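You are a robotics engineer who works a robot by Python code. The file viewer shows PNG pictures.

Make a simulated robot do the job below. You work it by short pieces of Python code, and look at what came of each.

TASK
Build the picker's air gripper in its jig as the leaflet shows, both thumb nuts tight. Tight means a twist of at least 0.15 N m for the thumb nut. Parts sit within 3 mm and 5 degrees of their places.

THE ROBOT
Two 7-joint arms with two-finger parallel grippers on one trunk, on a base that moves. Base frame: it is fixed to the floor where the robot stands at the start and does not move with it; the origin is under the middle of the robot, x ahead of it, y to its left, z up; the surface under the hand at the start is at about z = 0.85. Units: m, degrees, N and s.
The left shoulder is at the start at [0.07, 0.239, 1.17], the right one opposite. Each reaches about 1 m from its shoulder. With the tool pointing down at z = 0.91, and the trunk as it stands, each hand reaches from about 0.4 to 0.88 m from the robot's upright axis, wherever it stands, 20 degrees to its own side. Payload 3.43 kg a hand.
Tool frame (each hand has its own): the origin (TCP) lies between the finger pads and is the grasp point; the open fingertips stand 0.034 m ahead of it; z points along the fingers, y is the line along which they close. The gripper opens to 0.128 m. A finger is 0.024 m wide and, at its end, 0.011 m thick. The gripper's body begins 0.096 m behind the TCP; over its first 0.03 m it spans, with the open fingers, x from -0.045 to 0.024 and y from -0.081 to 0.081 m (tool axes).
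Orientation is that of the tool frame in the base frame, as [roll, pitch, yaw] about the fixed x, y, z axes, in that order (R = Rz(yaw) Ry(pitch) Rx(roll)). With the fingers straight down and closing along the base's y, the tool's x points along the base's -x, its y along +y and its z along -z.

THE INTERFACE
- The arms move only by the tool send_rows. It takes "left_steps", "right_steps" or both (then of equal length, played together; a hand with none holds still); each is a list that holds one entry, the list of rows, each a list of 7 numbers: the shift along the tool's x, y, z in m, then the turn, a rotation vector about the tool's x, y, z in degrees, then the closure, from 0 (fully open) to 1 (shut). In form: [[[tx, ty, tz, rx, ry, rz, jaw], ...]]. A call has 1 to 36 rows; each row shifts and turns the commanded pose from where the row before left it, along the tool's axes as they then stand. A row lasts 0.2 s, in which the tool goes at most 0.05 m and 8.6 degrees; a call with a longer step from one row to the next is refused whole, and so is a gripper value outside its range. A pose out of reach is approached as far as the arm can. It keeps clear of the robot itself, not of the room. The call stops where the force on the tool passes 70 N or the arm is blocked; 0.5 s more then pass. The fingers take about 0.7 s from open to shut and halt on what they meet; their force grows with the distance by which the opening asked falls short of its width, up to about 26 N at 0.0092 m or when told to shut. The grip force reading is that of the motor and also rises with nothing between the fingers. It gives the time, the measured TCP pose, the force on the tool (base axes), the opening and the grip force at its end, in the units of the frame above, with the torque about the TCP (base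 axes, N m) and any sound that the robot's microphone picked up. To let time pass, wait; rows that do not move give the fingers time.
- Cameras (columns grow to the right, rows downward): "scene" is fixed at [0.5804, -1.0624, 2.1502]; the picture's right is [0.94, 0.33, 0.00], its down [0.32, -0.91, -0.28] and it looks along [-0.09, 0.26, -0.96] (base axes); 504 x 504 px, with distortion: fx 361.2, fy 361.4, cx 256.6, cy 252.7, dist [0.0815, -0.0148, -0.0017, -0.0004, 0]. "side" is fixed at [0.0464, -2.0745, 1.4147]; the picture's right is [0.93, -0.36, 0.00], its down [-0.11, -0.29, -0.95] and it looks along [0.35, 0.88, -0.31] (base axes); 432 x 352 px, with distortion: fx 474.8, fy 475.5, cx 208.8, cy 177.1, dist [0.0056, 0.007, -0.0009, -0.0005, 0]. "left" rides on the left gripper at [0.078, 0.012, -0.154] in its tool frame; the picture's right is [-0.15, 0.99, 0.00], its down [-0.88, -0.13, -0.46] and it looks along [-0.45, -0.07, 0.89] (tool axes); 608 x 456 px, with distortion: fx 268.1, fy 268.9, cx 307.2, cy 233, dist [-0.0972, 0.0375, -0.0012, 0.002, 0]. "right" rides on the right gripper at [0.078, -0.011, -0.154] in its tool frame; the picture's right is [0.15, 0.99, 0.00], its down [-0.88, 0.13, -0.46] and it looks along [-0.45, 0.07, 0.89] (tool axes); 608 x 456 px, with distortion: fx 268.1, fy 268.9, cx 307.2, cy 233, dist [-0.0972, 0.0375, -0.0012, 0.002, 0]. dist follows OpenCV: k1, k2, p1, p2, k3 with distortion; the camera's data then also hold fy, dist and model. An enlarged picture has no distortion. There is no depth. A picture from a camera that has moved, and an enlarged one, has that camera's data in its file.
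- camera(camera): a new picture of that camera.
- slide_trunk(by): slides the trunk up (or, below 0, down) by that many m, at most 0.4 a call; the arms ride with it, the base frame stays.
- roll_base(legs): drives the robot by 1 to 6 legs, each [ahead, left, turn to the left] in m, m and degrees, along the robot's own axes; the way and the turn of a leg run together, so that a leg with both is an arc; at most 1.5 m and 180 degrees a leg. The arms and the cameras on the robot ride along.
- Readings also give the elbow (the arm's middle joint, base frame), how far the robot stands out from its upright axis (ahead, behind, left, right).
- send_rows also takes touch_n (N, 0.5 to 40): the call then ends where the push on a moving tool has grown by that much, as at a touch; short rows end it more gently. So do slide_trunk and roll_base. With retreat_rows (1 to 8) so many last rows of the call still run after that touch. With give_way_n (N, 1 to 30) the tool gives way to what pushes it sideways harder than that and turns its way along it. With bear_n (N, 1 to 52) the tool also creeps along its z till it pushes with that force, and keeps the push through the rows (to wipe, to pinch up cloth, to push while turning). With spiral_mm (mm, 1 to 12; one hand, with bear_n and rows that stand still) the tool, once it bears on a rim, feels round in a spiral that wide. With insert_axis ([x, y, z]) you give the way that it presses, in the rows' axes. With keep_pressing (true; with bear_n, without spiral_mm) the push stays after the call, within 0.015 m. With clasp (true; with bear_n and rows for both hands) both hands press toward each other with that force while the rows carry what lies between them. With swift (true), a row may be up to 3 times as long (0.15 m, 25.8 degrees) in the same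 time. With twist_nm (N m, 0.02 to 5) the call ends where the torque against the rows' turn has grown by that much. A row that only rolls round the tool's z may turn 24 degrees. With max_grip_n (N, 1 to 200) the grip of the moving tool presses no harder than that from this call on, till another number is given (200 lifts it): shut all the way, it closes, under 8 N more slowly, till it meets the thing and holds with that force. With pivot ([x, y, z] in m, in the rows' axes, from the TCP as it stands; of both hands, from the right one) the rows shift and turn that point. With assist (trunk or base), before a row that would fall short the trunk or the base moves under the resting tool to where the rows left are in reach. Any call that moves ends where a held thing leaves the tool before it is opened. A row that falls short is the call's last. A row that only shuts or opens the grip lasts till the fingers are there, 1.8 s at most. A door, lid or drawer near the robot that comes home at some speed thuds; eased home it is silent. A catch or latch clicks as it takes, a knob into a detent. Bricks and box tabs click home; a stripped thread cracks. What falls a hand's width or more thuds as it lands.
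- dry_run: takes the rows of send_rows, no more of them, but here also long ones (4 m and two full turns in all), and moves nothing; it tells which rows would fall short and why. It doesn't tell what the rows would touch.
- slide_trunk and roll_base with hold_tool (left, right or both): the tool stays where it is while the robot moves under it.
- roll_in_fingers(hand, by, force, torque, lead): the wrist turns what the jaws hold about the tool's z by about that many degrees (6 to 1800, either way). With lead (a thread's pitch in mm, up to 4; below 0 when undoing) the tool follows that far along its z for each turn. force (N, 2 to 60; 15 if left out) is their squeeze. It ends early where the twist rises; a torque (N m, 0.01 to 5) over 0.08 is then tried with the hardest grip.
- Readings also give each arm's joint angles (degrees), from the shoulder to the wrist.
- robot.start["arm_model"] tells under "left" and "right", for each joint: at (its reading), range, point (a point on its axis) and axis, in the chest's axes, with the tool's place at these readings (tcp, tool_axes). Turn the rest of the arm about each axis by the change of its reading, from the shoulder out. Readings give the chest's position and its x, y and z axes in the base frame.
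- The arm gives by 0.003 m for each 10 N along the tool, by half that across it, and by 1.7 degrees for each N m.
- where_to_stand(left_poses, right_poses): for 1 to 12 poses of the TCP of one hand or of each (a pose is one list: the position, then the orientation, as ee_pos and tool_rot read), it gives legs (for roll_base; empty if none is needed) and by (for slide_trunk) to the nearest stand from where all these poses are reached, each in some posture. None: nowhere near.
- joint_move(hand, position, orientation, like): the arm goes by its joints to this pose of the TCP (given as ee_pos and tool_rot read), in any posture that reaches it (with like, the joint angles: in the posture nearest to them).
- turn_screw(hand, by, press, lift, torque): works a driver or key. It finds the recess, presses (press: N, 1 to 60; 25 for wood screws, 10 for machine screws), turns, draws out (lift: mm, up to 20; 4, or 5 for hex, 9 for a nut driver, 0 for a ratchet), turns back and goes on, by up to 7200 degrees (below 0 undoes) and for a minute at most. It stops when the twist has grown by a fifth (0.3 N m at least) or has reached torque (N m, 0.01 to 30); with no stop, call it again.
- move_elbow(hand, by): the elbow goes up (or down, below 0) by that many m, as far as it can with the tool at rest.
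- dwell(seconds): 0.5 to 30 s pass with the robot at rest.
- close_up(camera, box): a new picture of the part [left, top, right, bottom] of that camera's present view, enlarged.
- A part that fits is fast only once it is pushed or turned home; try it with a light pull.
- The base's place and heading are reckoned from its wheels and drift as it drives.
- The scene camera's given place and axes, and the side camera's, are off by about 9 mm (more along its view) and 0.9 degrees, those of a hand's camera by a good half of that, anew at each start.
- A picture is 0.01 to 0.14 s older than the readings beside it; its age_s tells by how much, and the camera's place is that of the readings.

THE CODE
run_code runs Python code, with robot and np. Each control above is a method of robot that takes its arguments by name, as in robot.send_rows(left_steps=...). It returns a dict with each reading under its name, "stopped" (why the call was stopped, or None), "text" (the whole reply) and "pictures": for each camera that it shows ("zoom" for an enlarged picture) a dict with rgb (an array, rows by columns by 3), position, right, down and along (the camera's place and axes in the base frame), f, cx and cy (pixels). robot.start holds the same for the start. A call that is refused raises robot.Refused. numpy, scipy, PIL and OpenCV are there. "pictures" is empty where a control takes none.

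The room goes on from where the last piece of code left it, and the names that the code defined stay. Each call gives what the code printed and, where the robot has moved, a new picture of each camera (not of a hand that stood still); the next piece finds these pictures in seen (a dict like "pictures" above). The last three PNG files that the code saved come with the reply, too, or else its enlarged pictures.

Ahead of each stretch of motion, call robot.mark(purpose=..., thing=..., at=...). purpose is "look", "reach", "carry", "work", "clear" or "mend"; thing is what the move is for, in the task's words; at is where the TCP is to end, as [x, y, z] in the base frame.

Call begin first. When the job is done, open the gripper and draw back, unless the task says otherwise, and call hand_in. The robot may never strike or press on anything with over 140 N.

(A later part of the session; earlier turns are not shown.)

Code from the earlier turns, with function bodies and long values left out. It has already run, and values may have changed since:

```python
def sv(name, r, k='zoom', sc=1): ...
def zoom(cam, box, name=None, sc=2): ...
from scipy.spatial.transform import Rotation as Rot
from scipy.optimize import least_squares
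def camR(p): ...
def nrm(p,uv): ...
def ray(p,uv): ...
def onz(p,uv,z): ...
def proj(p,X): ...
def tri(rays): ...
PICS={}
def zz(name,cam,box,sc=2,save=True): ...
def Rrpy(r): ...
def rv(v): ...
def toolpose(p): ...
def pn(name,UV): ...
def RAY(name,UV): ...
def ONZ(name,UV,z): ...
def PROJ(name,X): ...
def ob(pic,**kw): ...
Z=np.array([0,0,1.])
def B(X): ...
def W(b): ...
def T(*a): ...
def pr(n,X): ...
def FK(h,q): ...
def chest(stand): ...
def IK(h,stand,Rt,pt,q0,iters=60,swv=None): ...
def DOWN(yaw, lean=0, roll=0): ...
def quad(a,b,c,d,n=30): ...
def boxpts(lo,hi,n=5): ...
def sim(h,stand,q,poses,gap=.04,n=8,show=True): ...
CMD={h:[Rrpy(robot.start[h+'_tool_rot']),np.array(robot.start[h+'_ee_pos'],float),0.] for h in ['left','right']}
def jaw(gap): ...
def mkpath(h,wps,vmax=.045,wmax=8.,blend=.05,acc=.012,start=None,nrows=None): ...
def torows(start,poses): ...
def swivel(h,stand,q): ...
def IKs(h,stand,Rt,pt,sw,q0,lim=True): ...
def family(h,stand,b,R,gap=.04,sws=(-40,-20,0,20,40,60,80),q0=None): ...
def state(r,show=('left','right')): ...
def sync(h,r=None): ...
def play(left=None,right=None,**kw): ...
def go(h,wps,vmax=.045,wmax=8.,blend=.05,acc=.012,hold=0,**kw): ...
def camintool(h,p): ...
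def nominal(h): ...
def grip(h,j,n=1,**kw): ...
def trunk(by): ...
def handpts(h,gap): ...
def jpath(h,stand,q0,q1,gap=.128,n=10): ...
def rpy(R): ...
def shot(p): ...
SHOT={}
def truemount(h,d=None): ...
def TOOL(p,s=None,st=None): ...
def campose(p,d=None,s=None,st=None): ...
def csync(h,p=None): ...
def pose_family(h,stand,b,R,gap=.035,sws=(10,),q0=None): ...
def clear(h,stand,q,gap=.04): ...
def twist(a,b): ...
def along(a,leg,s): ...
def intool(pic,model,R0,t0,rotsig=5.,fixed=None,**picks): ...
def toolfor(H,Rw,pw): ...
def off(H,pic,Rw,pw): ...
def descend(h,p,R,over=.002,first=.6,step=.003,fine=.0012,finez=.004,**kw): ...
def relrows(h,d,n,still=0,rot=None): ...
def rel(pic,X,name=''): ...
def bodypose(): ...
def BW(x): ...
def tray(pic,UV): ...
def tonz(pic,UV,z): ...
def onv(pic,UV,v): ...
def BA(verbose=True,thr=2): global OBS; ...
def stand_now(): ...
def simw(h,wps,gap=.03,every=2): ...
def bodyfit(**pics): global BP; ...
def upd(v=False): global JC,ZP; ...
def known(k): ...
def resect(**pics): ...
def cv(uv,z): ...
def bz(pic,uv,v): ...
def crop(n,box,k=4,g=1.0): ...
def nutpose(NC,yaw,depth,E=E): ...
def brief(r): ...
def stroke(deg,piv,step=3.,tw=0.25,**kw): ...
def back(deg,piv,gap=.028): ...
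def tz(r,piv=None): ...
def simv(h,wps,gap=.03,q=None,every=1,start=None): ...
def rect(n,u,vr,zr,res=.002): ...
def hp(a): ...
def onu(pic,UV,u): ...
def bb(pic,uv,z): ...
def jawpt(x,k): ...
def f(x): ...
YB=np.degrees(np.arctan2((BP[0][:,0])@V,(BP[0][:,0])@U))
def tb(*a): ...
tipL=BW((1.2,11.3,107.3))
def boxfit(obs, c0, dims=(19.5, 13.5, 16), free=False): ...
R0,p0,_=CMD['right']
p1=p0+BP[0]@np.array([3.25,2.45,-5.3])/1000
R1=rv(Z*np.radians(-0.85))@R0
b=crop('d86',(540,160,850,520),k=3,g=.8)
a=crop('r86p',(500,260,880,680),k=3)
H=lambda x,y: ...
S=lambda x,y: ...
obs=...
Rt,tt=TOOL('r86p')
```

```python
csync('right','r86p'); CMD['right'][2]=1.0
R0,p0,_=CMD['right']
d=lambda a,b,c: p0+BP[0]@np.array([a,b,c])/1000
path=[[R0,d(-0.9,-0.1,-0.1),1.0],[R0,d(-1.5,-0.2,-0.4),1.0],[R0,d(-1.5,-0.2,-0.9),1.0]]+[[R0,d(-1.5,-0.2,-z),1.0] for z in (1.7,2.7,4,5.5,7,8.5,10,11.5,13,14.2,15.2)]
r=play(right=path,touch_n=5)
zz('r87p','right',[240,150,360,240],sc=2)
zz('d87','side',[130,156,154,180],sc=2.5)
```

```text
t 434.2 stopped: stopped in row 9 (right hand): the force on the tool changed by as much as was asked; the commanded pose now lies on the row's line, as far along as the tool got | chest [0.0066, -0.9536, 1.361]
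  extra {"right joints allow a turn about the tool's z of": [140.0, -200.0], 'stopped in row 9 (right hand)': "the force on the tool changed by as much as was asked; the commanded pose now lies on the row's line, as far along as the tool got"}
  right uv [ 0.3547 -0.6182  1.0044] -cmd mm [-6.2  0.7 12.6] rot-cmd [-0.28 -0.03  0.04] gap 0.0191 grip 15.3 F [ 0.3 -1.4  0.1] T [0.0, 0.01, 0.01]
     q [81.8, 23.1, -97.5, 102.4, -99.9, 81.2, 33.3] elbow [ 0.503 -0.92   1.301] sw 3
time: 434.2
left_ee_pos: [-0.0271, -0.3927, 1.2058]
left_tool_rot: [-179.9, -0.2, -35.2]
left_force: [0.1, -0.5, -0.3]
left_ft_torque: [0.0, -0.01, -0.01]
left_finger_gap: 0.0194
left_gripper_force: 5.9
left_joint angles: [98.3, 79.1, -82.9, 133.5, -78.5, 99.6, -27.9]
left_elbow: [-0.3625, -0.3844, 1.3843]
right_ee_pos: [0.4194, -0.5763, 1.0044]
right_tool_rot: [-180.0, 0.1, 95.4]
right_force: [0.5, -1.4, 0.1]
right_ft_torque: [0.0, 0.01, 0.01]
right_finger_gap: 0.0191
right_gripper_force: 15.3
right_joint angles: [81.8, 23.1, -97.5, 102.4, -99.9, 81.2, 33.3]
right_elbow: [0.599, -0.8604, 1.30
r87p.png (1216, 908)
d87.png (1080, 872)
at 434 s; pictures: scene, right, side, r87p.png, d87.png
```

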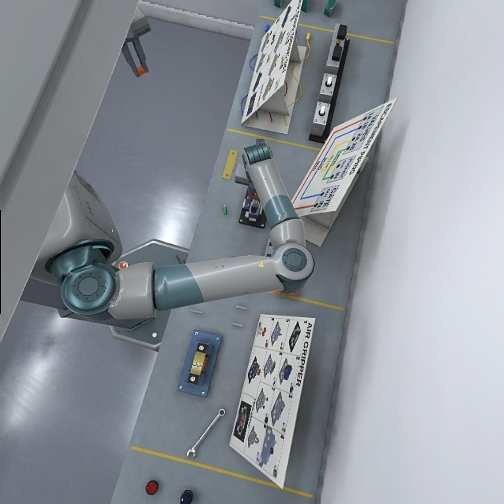

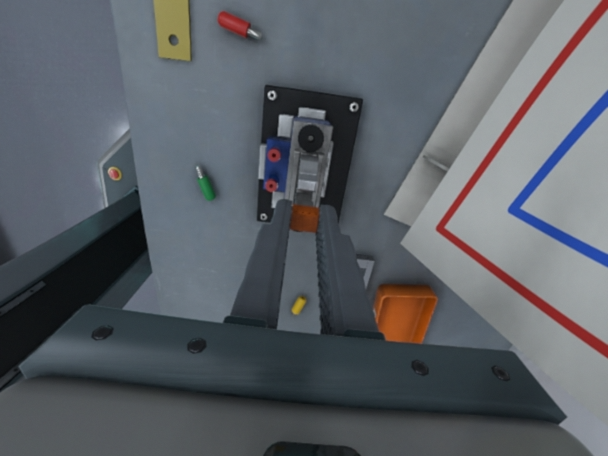

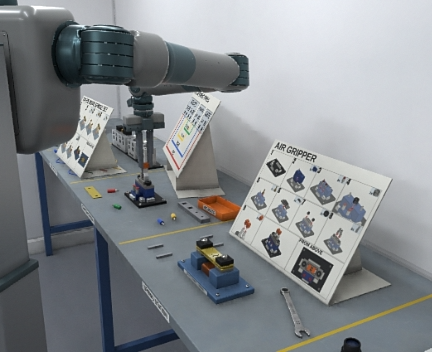

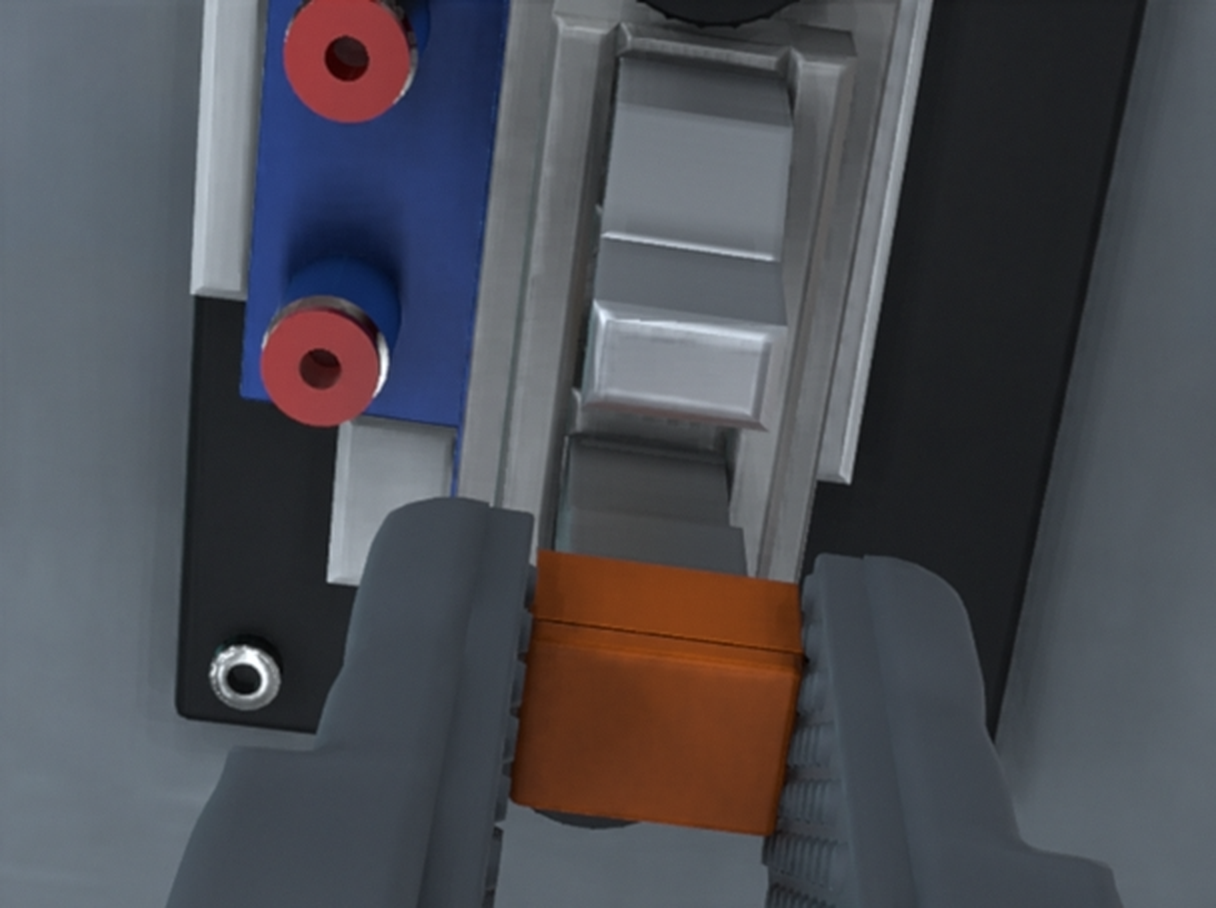

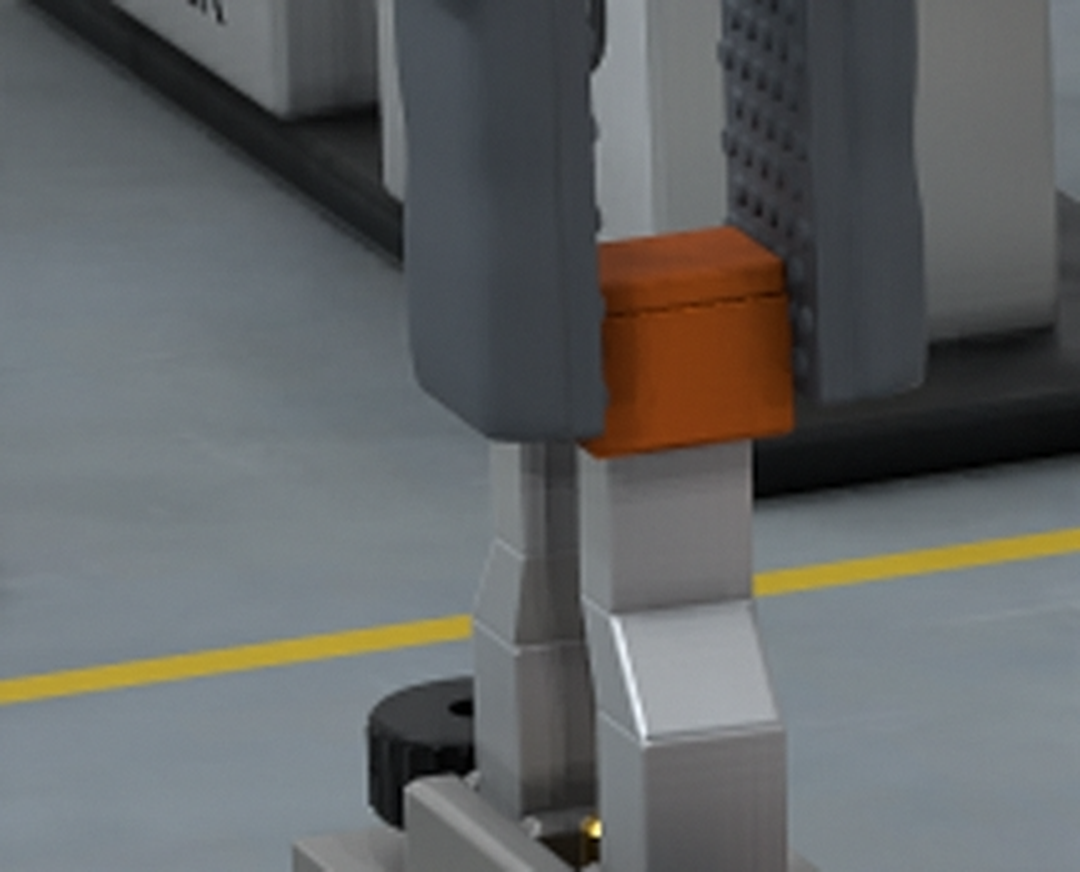

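```python
resect(r87p=dict(jFR=(244,678),F_R=(320,369),F_L=(346,59),bPR=(240,397)))
print('L',[bb('r87p',p,106.1) for p in [(594,300),(787,325),(768,431),(582,405)]])
obs=[('r87p',(1,1,0),(797,583)),('r87p',(-1,1,0),(538,550)),('r87p',(1,-1,1),(775,835)),('r87p',(-1,-1,1),(511,802)),
     ('d87',(1,-1,0),(794,433)),('d87',(-1,-1,0),(598,459)),('d87',(1,1,1),(728,225)),('d87',(1,-1,1),(784,261))]
x=boxfit(obs,(0,-11,106),dims=(19.3,13.1,16.2))
Rt,tt=TOOL('r87p'); print('tcp',((tt-BP[1])@BP[0]*1000).round(2))
print(r['text'][600:1500])
```

```text
resect [ 0.8 -1.  -0.9] [ 0.08 -0.01 -0.02] rms 0.99 max 1.7
L [array([ -6.1,  14.7, 106.1]), array([  7.8,  14.9, 106.1]), array([  7.7,   6.9, 106.1]), array([ -6. ,   6.9, 106.1])]
centre [  2.16 -11.48 105.31] rot [-0.12 -0.87  1.11] dims [19.3 13.1 16.2] res [-0.5 -1.4  2.7  1.3  1.4 -0.8 -1.8  1.7 -1.4 -3.3 -2.4  2.2  2.4  2.1 -0.9 -0.4]
tcp [  1.94 -12.92 142.2 ]
1]
right joints allow a turn about the tool's z of: [140.0, -200.0]
trunk travel left (down, up): [-0.841, 0.099]
robot x, y, heading: [0.0042, -0.9555, 48.2]
stands out: [0.627, 0.299, 0.73, 0.442]
chest position: [0.0066, -0.9536, 1.361]
chest axes: [[0.6677, 0.7445, -0.0034], [-0.7445, 0.6677, -0.0014], [0.0012, 0.0034, 1.0]]
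stopped in row 9 (right hand): the force on the tool changed by as much as was asked; the commanded pose now lies on the row's line, as far along as the tool got
at 434 s; pictures: none, as the robot has not moved
```

```python
csync('right','r87p'); CMD['right'][2]=1.0
R0,p0,_=CMD['right']
robot.mark(purpose='work',thing='push the orange pad onto the right jaw tip',at=[float(x) for x in p0-Z*0.0115])
d=lambda a,b,c: p0+BP[0]@np.array([a,b,c])/1000
path=[[R0,d(-0.4,0,0),1.0],[R0,d(-0.8,0,0),1.0]]+[[R0,d(-0.8,0,0),1.0]]*5
r=play(right=path,bear_n=12)
print(r['text'][-500:])
zz('r88p','right',[240,150,360,240],sc=2)
zz('d88','side',[130,156,154,180],sc=2.5)
```

```text
t 435.9 stopped: None | chest [0.0049, -0.9556, 1.3608]
  extra {"right joints allow a turn about the tool's z of": [140.0, -200.0], 'heard': 'snap'}
  right uv [ 0.3538 -0.6173  0.9921] -cmd mm [ -7.3   1.8 -10.2] rot-cmd [-0.12  0.09  0.17] gap 0.0191 grip 15.1 F [-0.  -0.2 11.8] T [-0.08, -0.05, 0.01]
     q [80.8, 22.7, -97.9, 101.4, -100.9, 80.6, 33.0] elbow [ 0.503 -0.918  1.29 ] sw 3
01]
right_finger_gap: 0.0191
right_gripper_force: 15.1
right_joint angles: [80.8, 22.7, -97.9, 101.4, -100.9, 80.6, 33.0]
right_elbow: [0.5997, -0.8587, 1.2901]
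right joints allow a turn about the tool's z of: [140.0, -200.0]
trunk travel left (down, up): [-0.841, 0.099]
robot x, y, heading: [0.0042, -0.9555, 48.2]
stands out: [0.627, 0.299, 0.73, 0.44]
chest position: [0.0049, -0.9556, 1.3608]
chest axes: [[0.6677, 0.7445, -0.0023], [-0.7445, 0.6677, -0.0014], [0.0005, 0.0027, 1.0]]
heard: snap
r88p.png (1216, 908)
d88.png (1080, 872)
at 436 s; pictures: scene, right, side, r88p.png, d88.png
```

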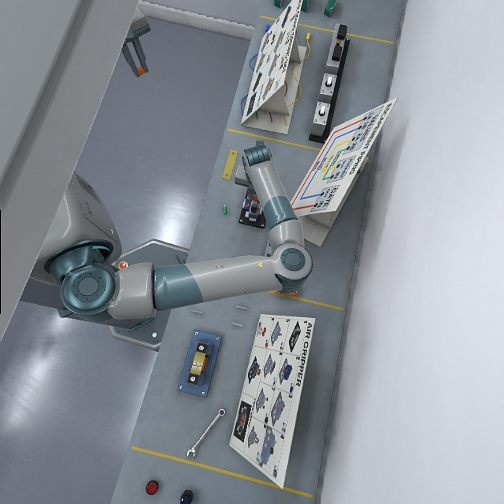

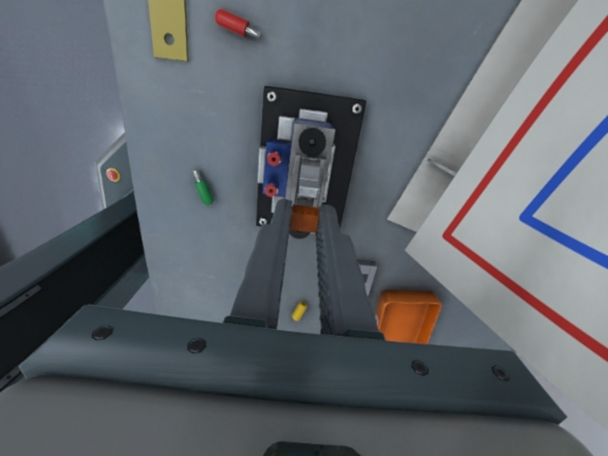

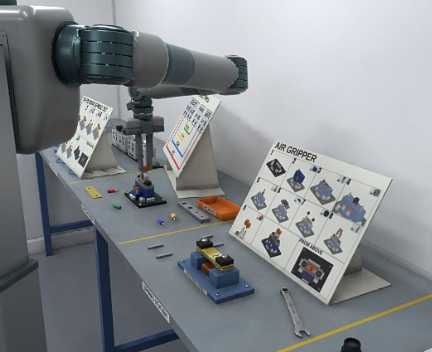

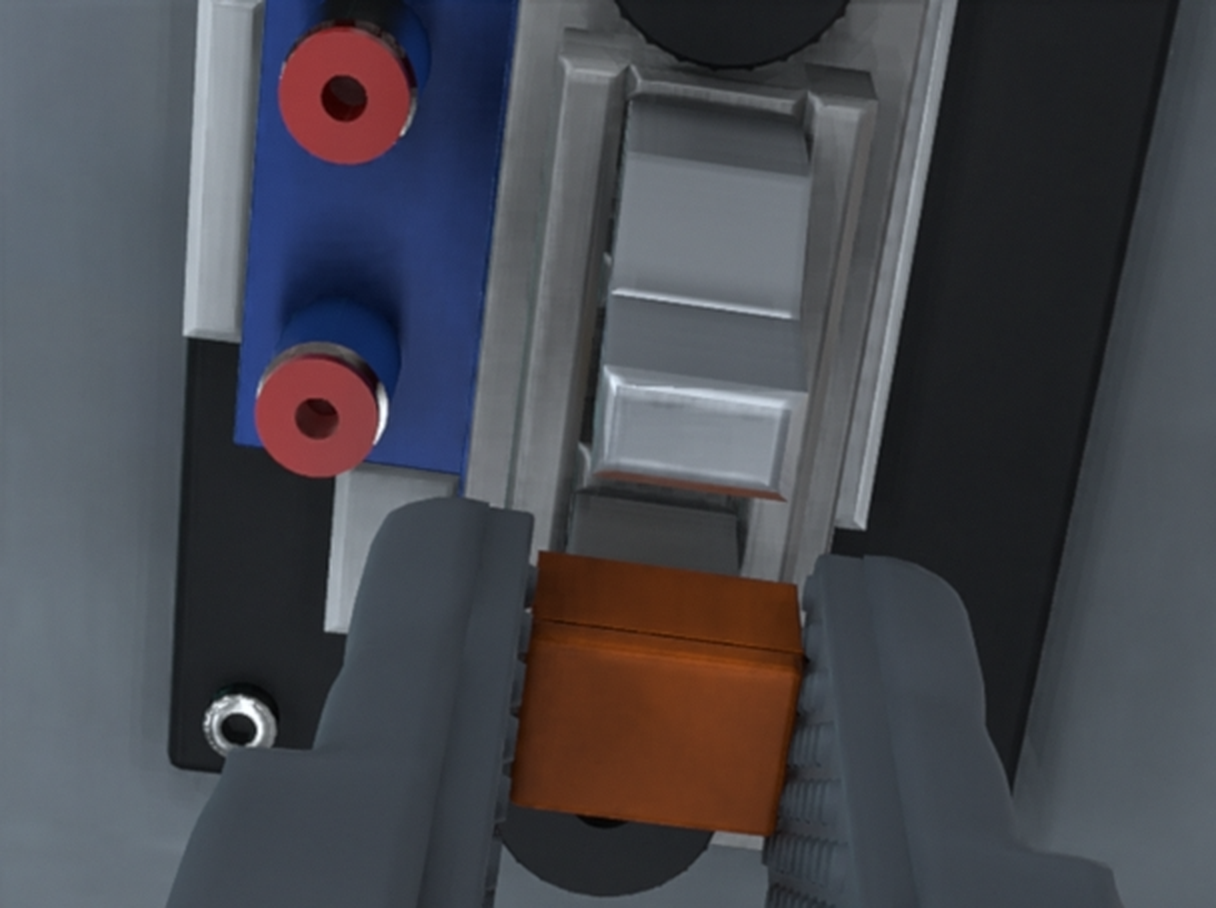

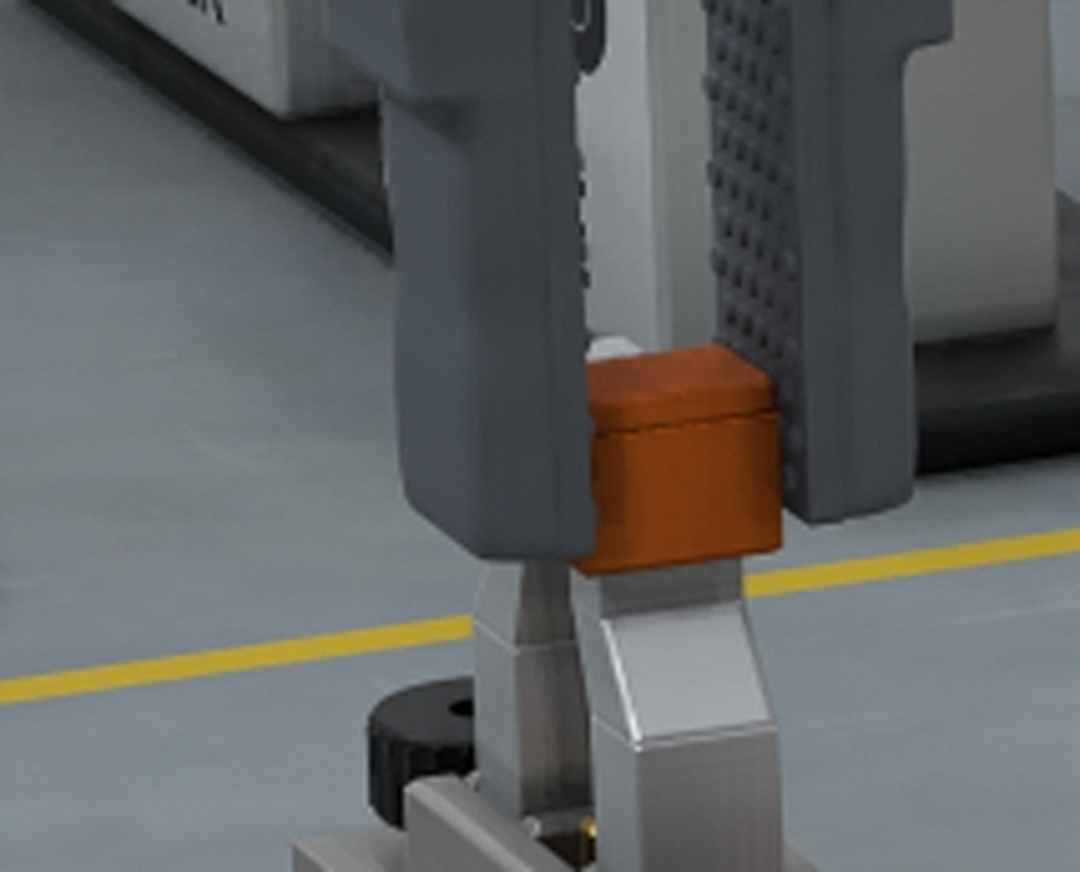

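```python
resect(r88p=dict(jFR=(240,725),F_R=(317,418),F_L=(343,97),bPR=(234,442)))
obs=[('r88p',(1,1,0),(796,585)),('r88p',(-1,1,0),(539,551)),('r88p',(1,-1,1),(775,835)),('r88p',(-1,-1,1),(511,803)),
     ('d88',(1,-1,0),(782,548)),('d88',(-1,-1,0),(586,577)),('d88',(1,1,1),(716,344)),('d88',(1,-1,1),(775,380))]
x=boxfit(obs,(0,-11,94),dims=(19.3,13.1,16.2))
csync('right','r88p'); CMD['right'][2]=1.0
csync('left'); CMD['left'][2]=1.0
print('left',B(CMD['left'][1]),B(CMD['left'][0][:,1]),B(CMD['left'][0][:,0]))
zz('l88p','left',[240,150,360,240],sc=2)
```

```text
resect [-0.1 -1.4  0.3] [-0.02  0.01 -0.02] rms 0.90 max 1.8
centre [  1.   -10.68  93.98] rot [-0.38 -0.72  0.97] dims [19.29 13.1  16.2 ] res [-0.7 -2.5  0.7  1.1  0.5 -0.5 -2.5  0.9  0.3 -1.  -0.4  1.4  4.8  0.8 -2.  -1.6]
left [-0.063  -0.3848  1.2063] [-0.6639 -0.7478 -0.0005] [ 0.7478 -0.6639  0.0037]
l88p.png (1216, 908)
at 436 s; pictures: l88p.png
```

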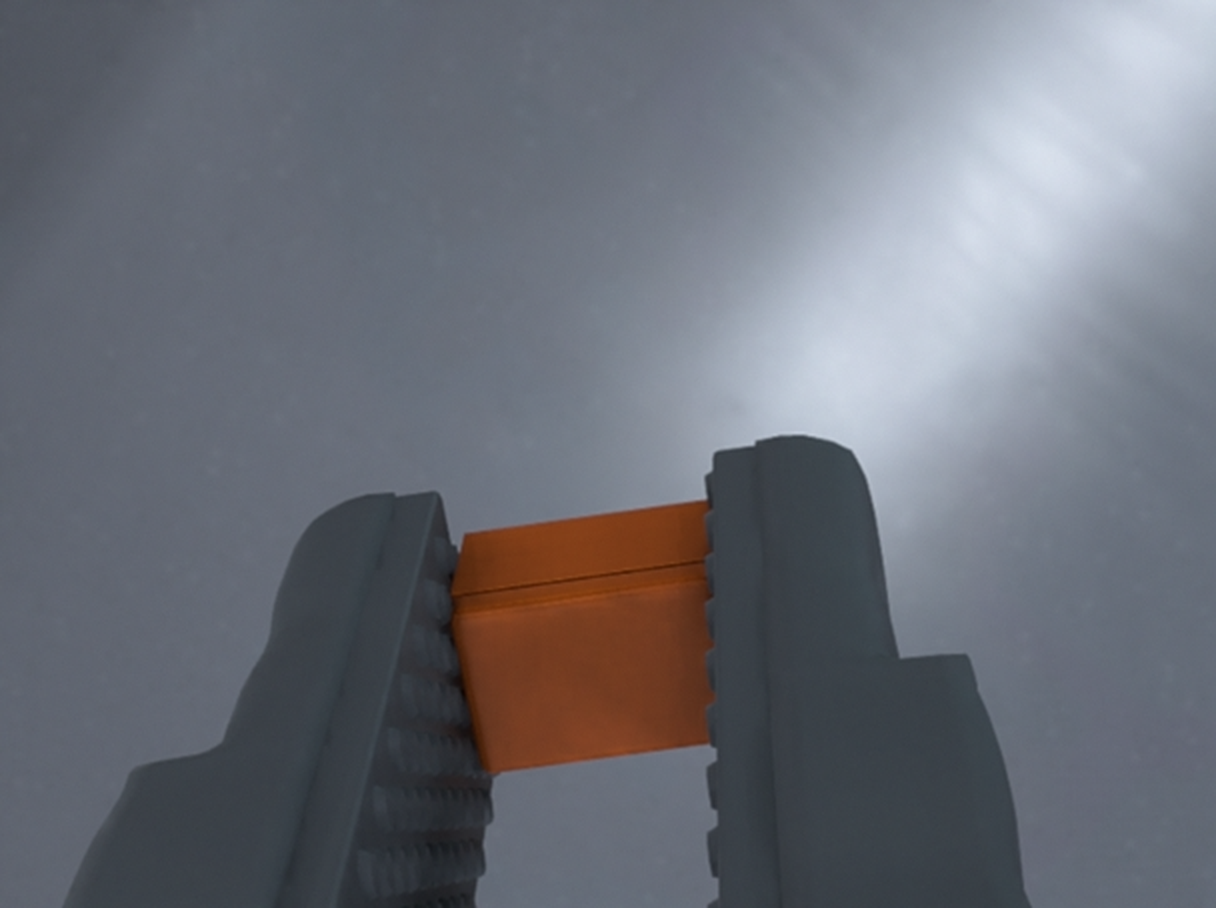

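```python
print('side cam',B(campose(PICS['d88'])[1]),'scene',B(campose(PICS['s82'])[1]))
R0,p0,_=CMD['right']
for park,yaw in [((0.40,-0.90,1.10),-70),((0.36,-0.92,1.12),-70),((0.42,-0.86,1.10),-60)]:
    wR=[(p0+Z*0.05,None,jaw(.06)),(W(park),DOWN(yaw),jaw(.10))]
    q=simw('right',wR,gap=.08)
    cs=campose(PICS['d88'])[1]; dd=tipL-cs; dd/=np.linalg.norm(dd)
    X=handpts('right',.1)@DOWN(yaw).T+W(park); e=X-cs; print(' sight clearance',np.linalg.norm(e-np.outer(e@dd,dd),axis=1).min().round(3))
hovL=BW((1.15,10.6,107.3))+Z*0.045
for yaw in (90,):
    wL=[(W((0.22,-0.55,1.12)),DOWN(100),1.0),(hovL+Z*0.035,DOWN(yaw+YB),1.0),(hovL,None,1.0)]
    qL=simw('left',wL,gap=.02)
    ps=mkpath('left',wL); r=robot.dry_run(left_steps=[torows(CMD['left'],ps)]); print(r['text'][:500])
```

```text
side cam [-0.1683 -2.0732  1.4149] scene [ 0.4704 -1.1208  2.138 ]
model offset [-3.7  2.1  5.4]
12 rows; worst ('hand-ESC', 0.066, array([ 0.361, -0.618,  0.997])) err 0.000 end [ 91.  64. -96. 139. -94.  86.   7.] [ 0.52 -1.21  1.36] {'hand-AG': 0.157, 'upper-wall': 0.197, 'fore-wall': 0.202}
 sight clearance 0.086
model offset [-3.7  2.1  5.4]
12 rows; worst ('hand-ESC', 0.066, array([ 0.361, -0.618,  0.997])) err 0.022 end [ 93.  65. -95. 144. -91.  88.  14.] [ 0.52 -1.22  1.37] {'hand-AG': 0.175, 'upper-wall': 0.198, 'fore-wall': 0.203}
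 sight clearance 0.058
model offset [-3.7  2.1  5.4]
11 rows; worst ('hand-ESC', 0.066, array([ 0.361, -0.618,  0.997])) err 0.000 end [ 91.  59. -96. 132. -93.  86.  -5.] [ 0.53 -1.18  1.36] {'hand-ESC': 0.166, 'hand-AG': 0.181, 'upper-wall': 0.187}
 sight clearance 0.098
model offset [-5.1 -2.7  3.2]
16 rows; worst ('hand-ESC', 0.104, array([ 0.361, -0.596,  1.012])) err 0.000 end [ 81.  10. -95.  90. -99.  84. -52.] [ 0.08 -0.41  1.29] {'hand-ESC': 0.104, 'wrist-ESC': 0.218, 'fore-ESC': 0.221}
left hand would fall short: row 11, 12, 13, 14 (row 11: the arm would meet the other arm; short by 0.01 m and 1.0 degrees; the last pose is in reach with the trunk moved by -0.3 m; with assist the robot looks for a place from which the rows are in reach)
at 436 s; pictures: scene, side
```

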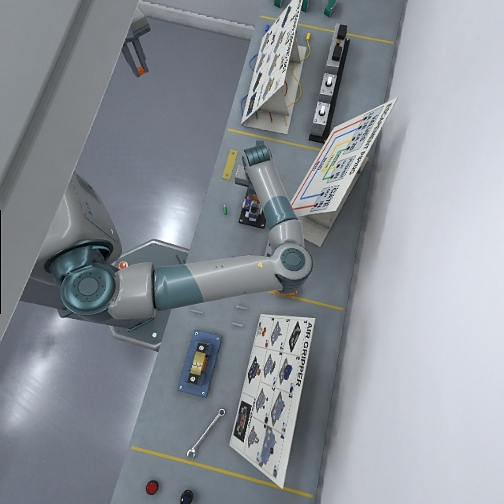

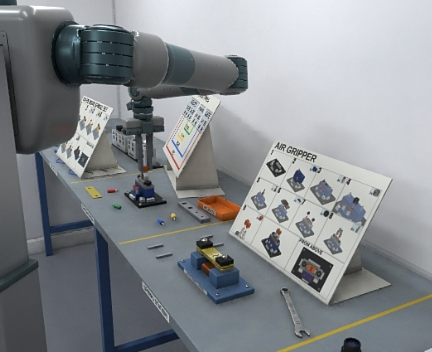

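```python
R0,p0,_=CMD['right']
park=W((0.43,-0.90,1.10))
wR=[(p0+Z*0.06,None,jaw(.06)),(park,DOWN(-55),0.0)]
CMD['right'][2]=jaw(.036)
q=simw('right',wR,gap=.128)
ps=mkpath('right',wR,blend=.03)
CMD['right'][2]=1.0
robot.mark(purpose='clear',thing='orange pad on the right jaw tip',at=[float(x) for x in park])
r=play(right=[[R0,p0,jaw(.036)]]+ps)
zz('d89','side',[128,158,160,190],sc=2.5)
zz('s89','scene',[240,188,270,218],sc=2)
ps=mkpath('left',wL); r=robot.dry_run(left_steps=[torows(CMD['left'],ps)]); print(r['text'][:500])
```

```text
model offset [-3.7  2.1  5.4]
12 rows; worst ('hand-ESC', 0.046, array([ 0.361, -0.618,  0.997])) err 0.000 end [ 91.  66. -97. 135. -93.  86. -14.] [ 0.52 -1.23  1.36] {'hand-AG': 0.149, 'hand-ESC': 0.175, 'upper-wall': 0.201}
t 439.4 stopped: None | chest [0.0061, -0.9552, 1.3563]
  extra {"right joints allow a turn about the tool's z of": [180.0, -160.0]}
  right uv [ 0.4244 -0.8997  1.0955] -cmd mm [-5.6  0.3 -4.5] rot-cmd [-0.08 -0.06 -0.  ] gap 0.1267 grip 0.1 F [ 0.1  0.6 -0.2] T [-0.01, -0.02, 0.0]
     q [91.5, 65.4, -96.5, 135.7, -93.3, 85.9, -12.7] elbow [ 0.518 -1.224  1.359] sw 4
d89.png (1080, 872)
s89.png (1008, 1008)
every row is in reach
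at 439 s; pictures: scene, right, side, d89.png, s89.png
```

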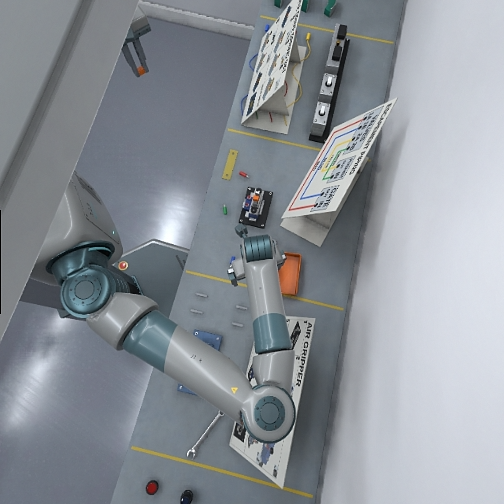

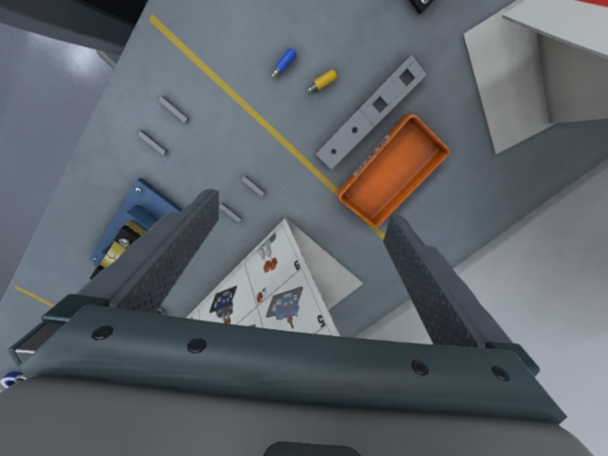

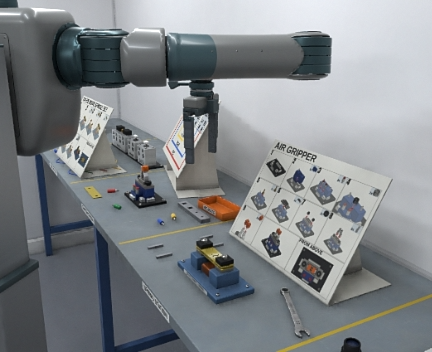

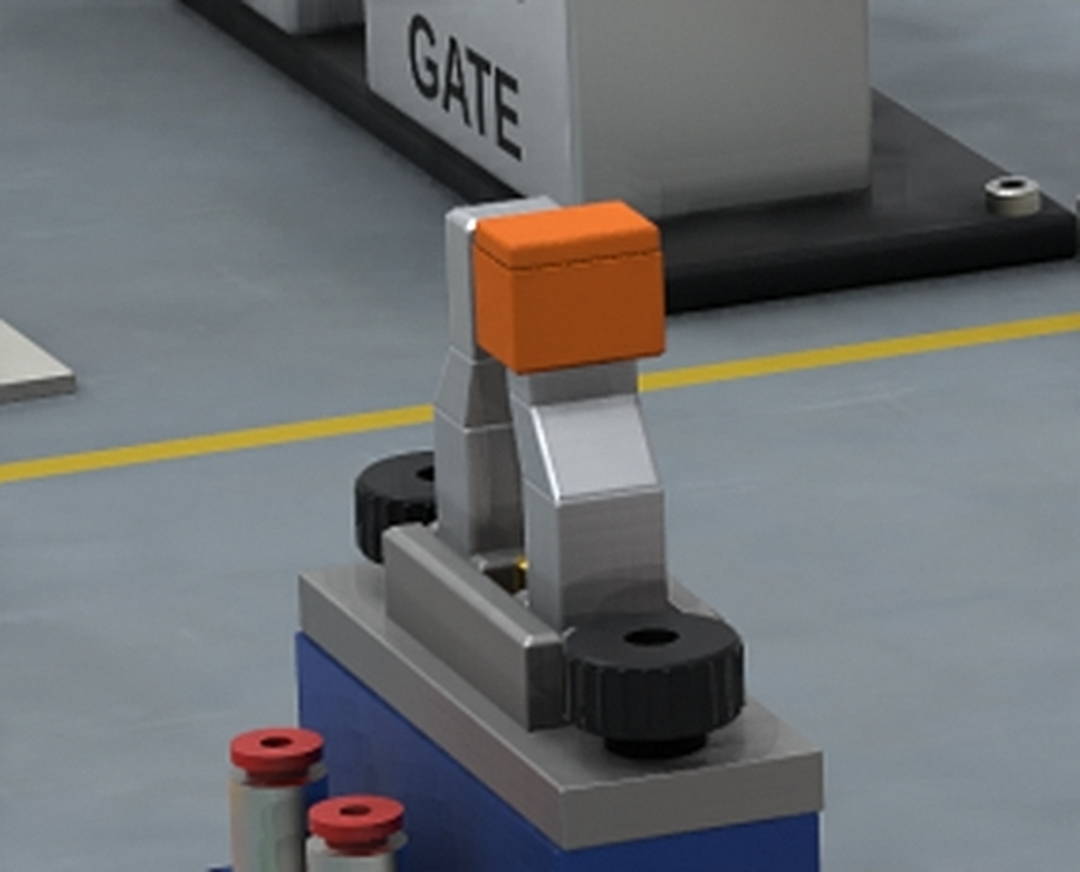

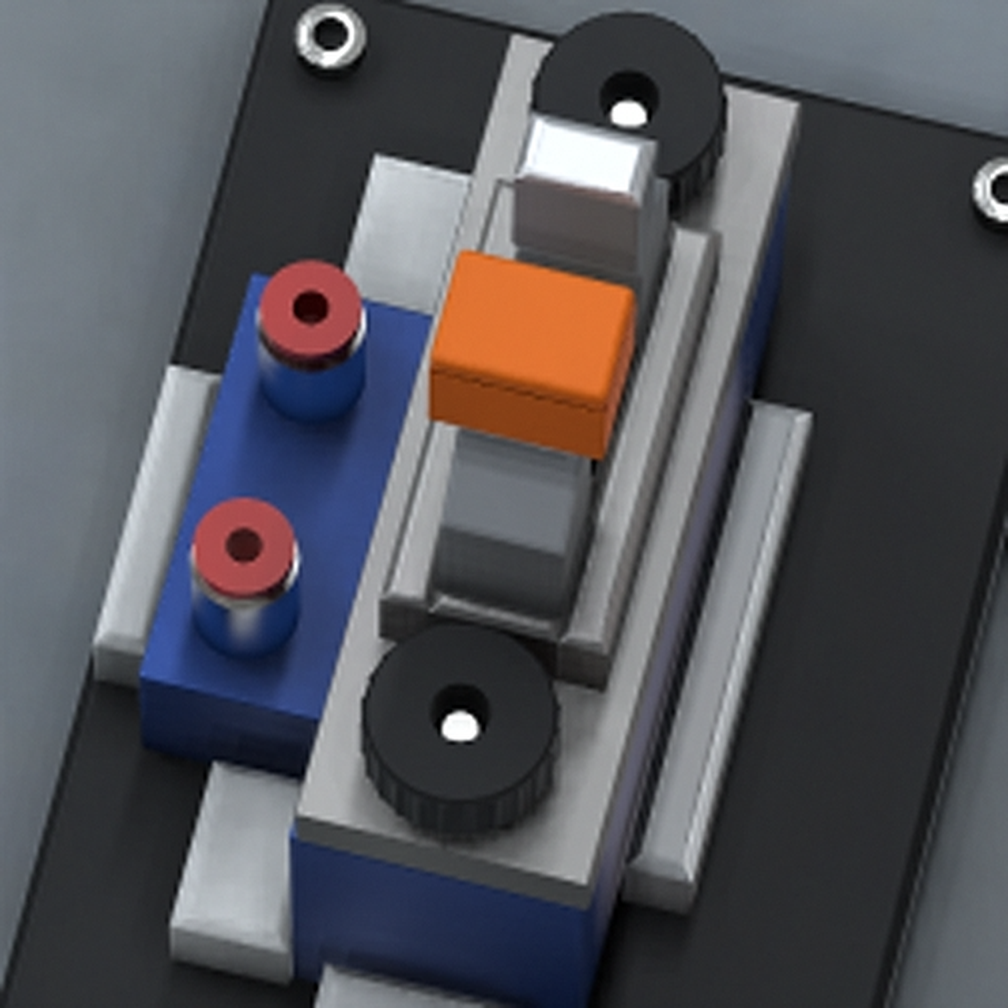

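```python
csync('left'); CMD['left'][2]=1.0
hovL=BW((1.15,10.6,107.3))+Z*0.046
wL=[(W((0.24,-0.555,1.11)),DOWN(98),1.0),(hovL+Z*0.035,DOWN(90+YB),1.0),(hovL,None,1.0)]
qL=simw('left',wL,gap=.02)
robot.mark(purpose='carry',thing='second orange pad onto the left jaw tip',at=[float(x) for x in hovL])
r=go('left',wL,hold=3,max_grip_n=16)
zz('l90','left',[180,45,430,232],sc=2)
zz('l90p','left',[240,150,360,240],sc=2)
zz('d90','side',[128,154,152,178],sc=2.5)
```

```text
model offset [-4.  -1.5  1.7]
16 rows; worst ('hand-ESC', 0.104, array([ 0.361, -0.596,  1.013])) err 0.000 end [ 81.  10. -94.  90. -99.  84. -51.] [ 0.08 -0.41  1.29] {'hand-ESC': 0.104, 'wrist-ESC': 0.218, 'fore-ESC': 0.221}
t 443.8 stopped: None | chest [0.0096, -0.9564, 1.3584]
  extra {"left joints allow a turn about the tool's z of": [120.0, -230.0]}
  left uv [ 0.3558 -0.5983  1.0135] -cmd mm [-5.5 -2.7  0.1] rot-cmd [ 0.1   0.1  -0.04] gap 0.0193 grip 15.3 F [-0.  -0.1 -0.3] T [0.02, -0.02, -0.04]
     q [80.6, 10.8, -93.6, 91.8, -99.6, 85.0, -50.6] elbow [ 0.077 -0.407  1.288] sw -2
l90.png (1216, 908)
l90p.png (1216, 908)
d90.png (1080, 872)
at 444 s; pictures: scene, left, side, l90.png, l90p.png, d90.png
```

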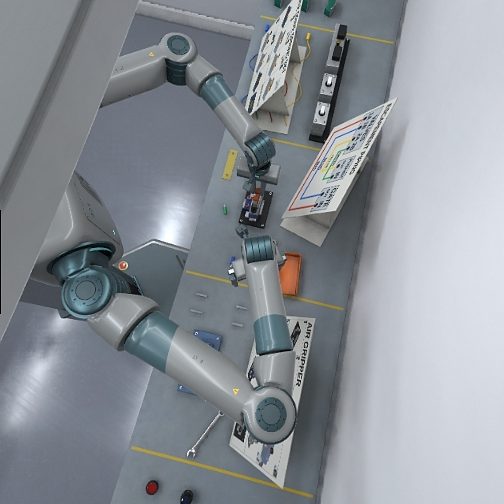

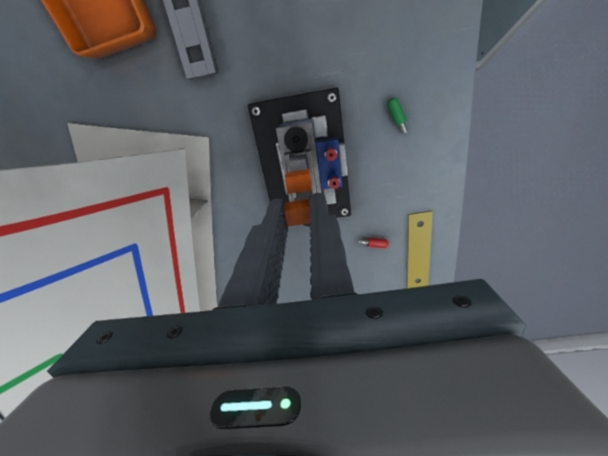

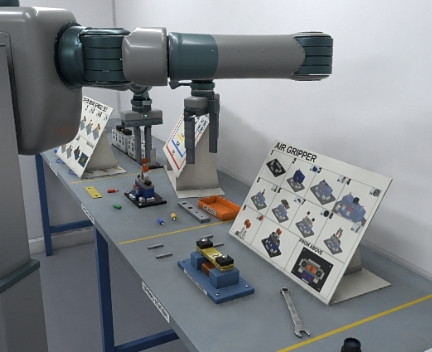

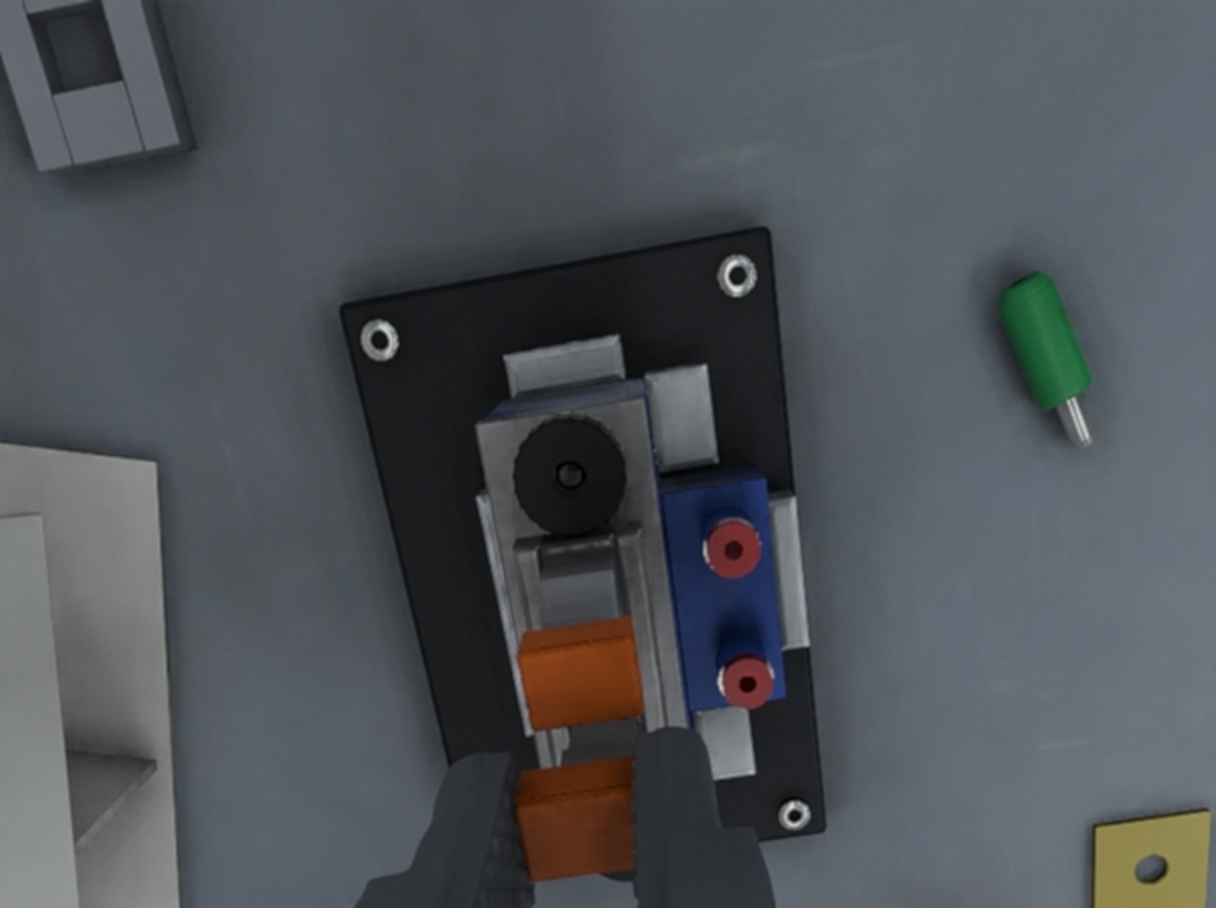

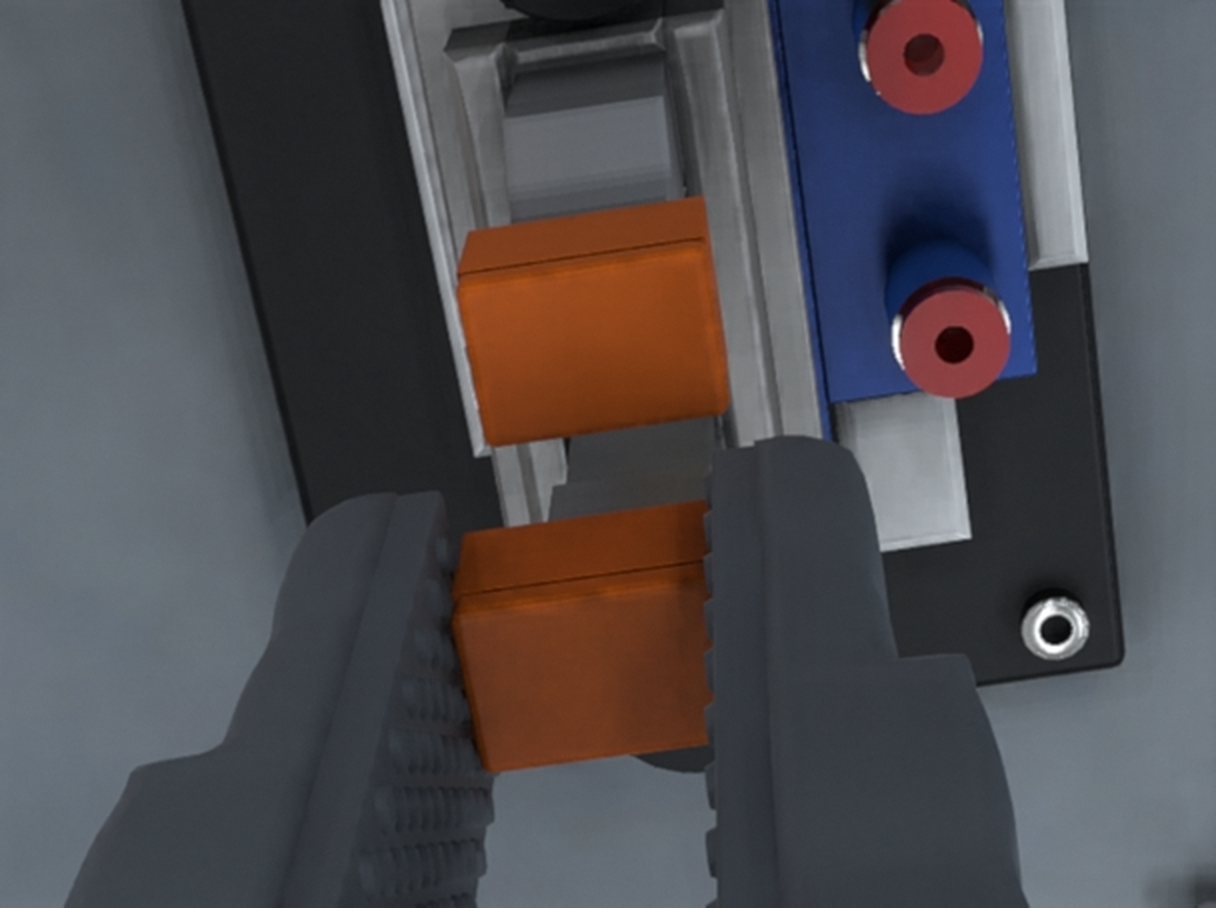

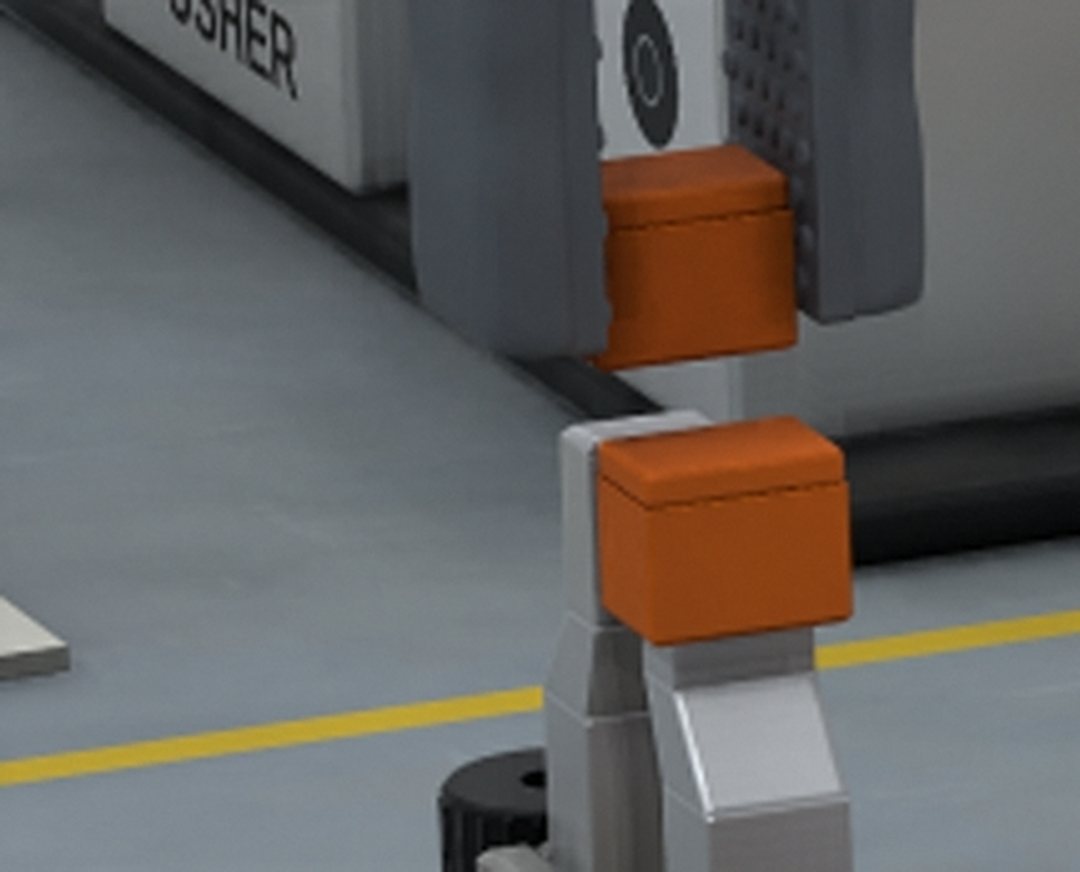

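```python
def resect2(sp=.005,sr=.7,**pics):
    p0=PICS[next(iter(pics))]; ob_=[(pc,known(k),pn(pc,uv)[:2]) for pc,d in pics.items() for k,uv in d.items()]
    def f(x):
        R,t=campose(p0,None,x); out=[]
        for pc,X,n in ob_:
            c=(X-t)@R; out+=list((c[:2]/c[2]-n)*PICS[pc]['f']*PICS[pc]['sc']/1.5)
        return np.r_[out,x[:3]/sp,x[3:]/np.radians(sr)]
    s=least_squares(f,np.zeros(6),x_scale=.001,loss='soft_l1',f_scale=2); SHOT[shot(p0)]=s.x
    print('resect',(B(s.x[:3])*1000).round(1),np.degrees(s.x[3:]).round(2),'rms %.2f'%np.sqrt(np.mean(s.fun[:-6]**2)),'max %.1f'%np.abs(s.fun[:-6]).max())
resect2(l90=dict(jBR=(380,340),jFR=(737,275),jFL=(795,815),F_R=(733,549),F_L=(747,684),stR=(570,475),bPR=(766,478)),l90p=dict(jFL=(1056,628),F_R=(924,55),F_L=(954,345),bPL=(1037,374)))
obs1=[('l90p',(1,-1,0),(469,230)),('l90p',(-1,-1,0),(704,196)),('l90p',(1,1,1),(488,447)),('l90p',(-1,1,1),(729,412)),
      ('d90',(1,-1,0),(853,620)),('d90',(-1,-1,0),(656,648)),('d90',(1,1,1),(790,415)),('d90',(1,-1,1),(845,449)),('d90',(-1,1,1),(597,441))]
x1=boxfit(obs1,(0,-11,94),dims=(19.3,13.1,16.2))
obs2=[('l90p',(1,-1,0),(465,533)),('l90p',(1,1,1),(487,772)),('l90p',(1,-1,1),(451,617)),
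      ('d90',(1,-1,0),(798,345)),('d90',(-1,-1,0),(605,372)),('d90',(1,1,1),(735,143)),('d90',(1,-1,1),(790,176))]
x2=boxfit(obs2,(0,11,116),dims=(19.3,13.1,16.2))
Rt,tt=TOOL('l90p'); print('tcp',((tt-BP[1])@BP[0]*1000).round(2),'tool rot vs target',B(np.degrees(Rot.from_matrix(Rt@DOWN(90+YB).T).as_rotvec())).round(2))
print('pad2 edge',bb('l90p',(465,533),x2[2]),bb('l90p',(705,501),x2[2]),'pad1 edge',bb('l90p',(469,230),x1[2]),bb('l90p',(704,196),x1[2]))
print('tipL side',bz('d90',(559,433),14.5),bz('d90',(589,455),6.6),'pred',PROJ('d90',BW((-5.87,14.52,106.1))),PROJ('d90',BW((-5.8,6.6,106.1))))
print('tipL seam hand',bb('l90p',(553,487),89.2))
```

```text
resect [ 1.3 -4.6 -1.7] [0.94 0.07 0.02] rms 1.00 max 2.9
centre [  0.42 -11.96  94.82] rot [ 0.51 -0.38  0.23] dims [19.29 13.1  16.2 ] res [ 0.7  0.8 -0.7 -1.6 -0.3  1.3  1.8 -0.1 -1.  -1.9 -1.3 -0.5  4.2 -0.5 -0.4  1.4  0.3  1.7]
centre [  2.41   5.36 116.43] rot [-0.06 -0.36  1.8 ] dims [19.3 13.1 16.2] res [-0.3 -0.7  1.6  2.4 -1.1 -1.5  0.  -1.3 -1.4  0.9  1.7  0.8  0.  -0.2]
tcp [  2.7    5.95 152.4 ] tool rot vs target [1.09 0.09 0.03]
pad2 edge [ 12.3  -0.8 116.4] [ -6.6  -0.6 116.4] pad1 edge [ 10.1 -18.5  94.8] [ -9.2 -18.4  94.8]
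tipL side [ -6.1  14.5 106.4] [ -6.    6.6 106.3] pred [561.5792 435.4409] [591.1811 456.2579]
tipL seam hand [ 7.8  6.5 89.2]
at 444 s; pictures: none, as the robot has not moved
```

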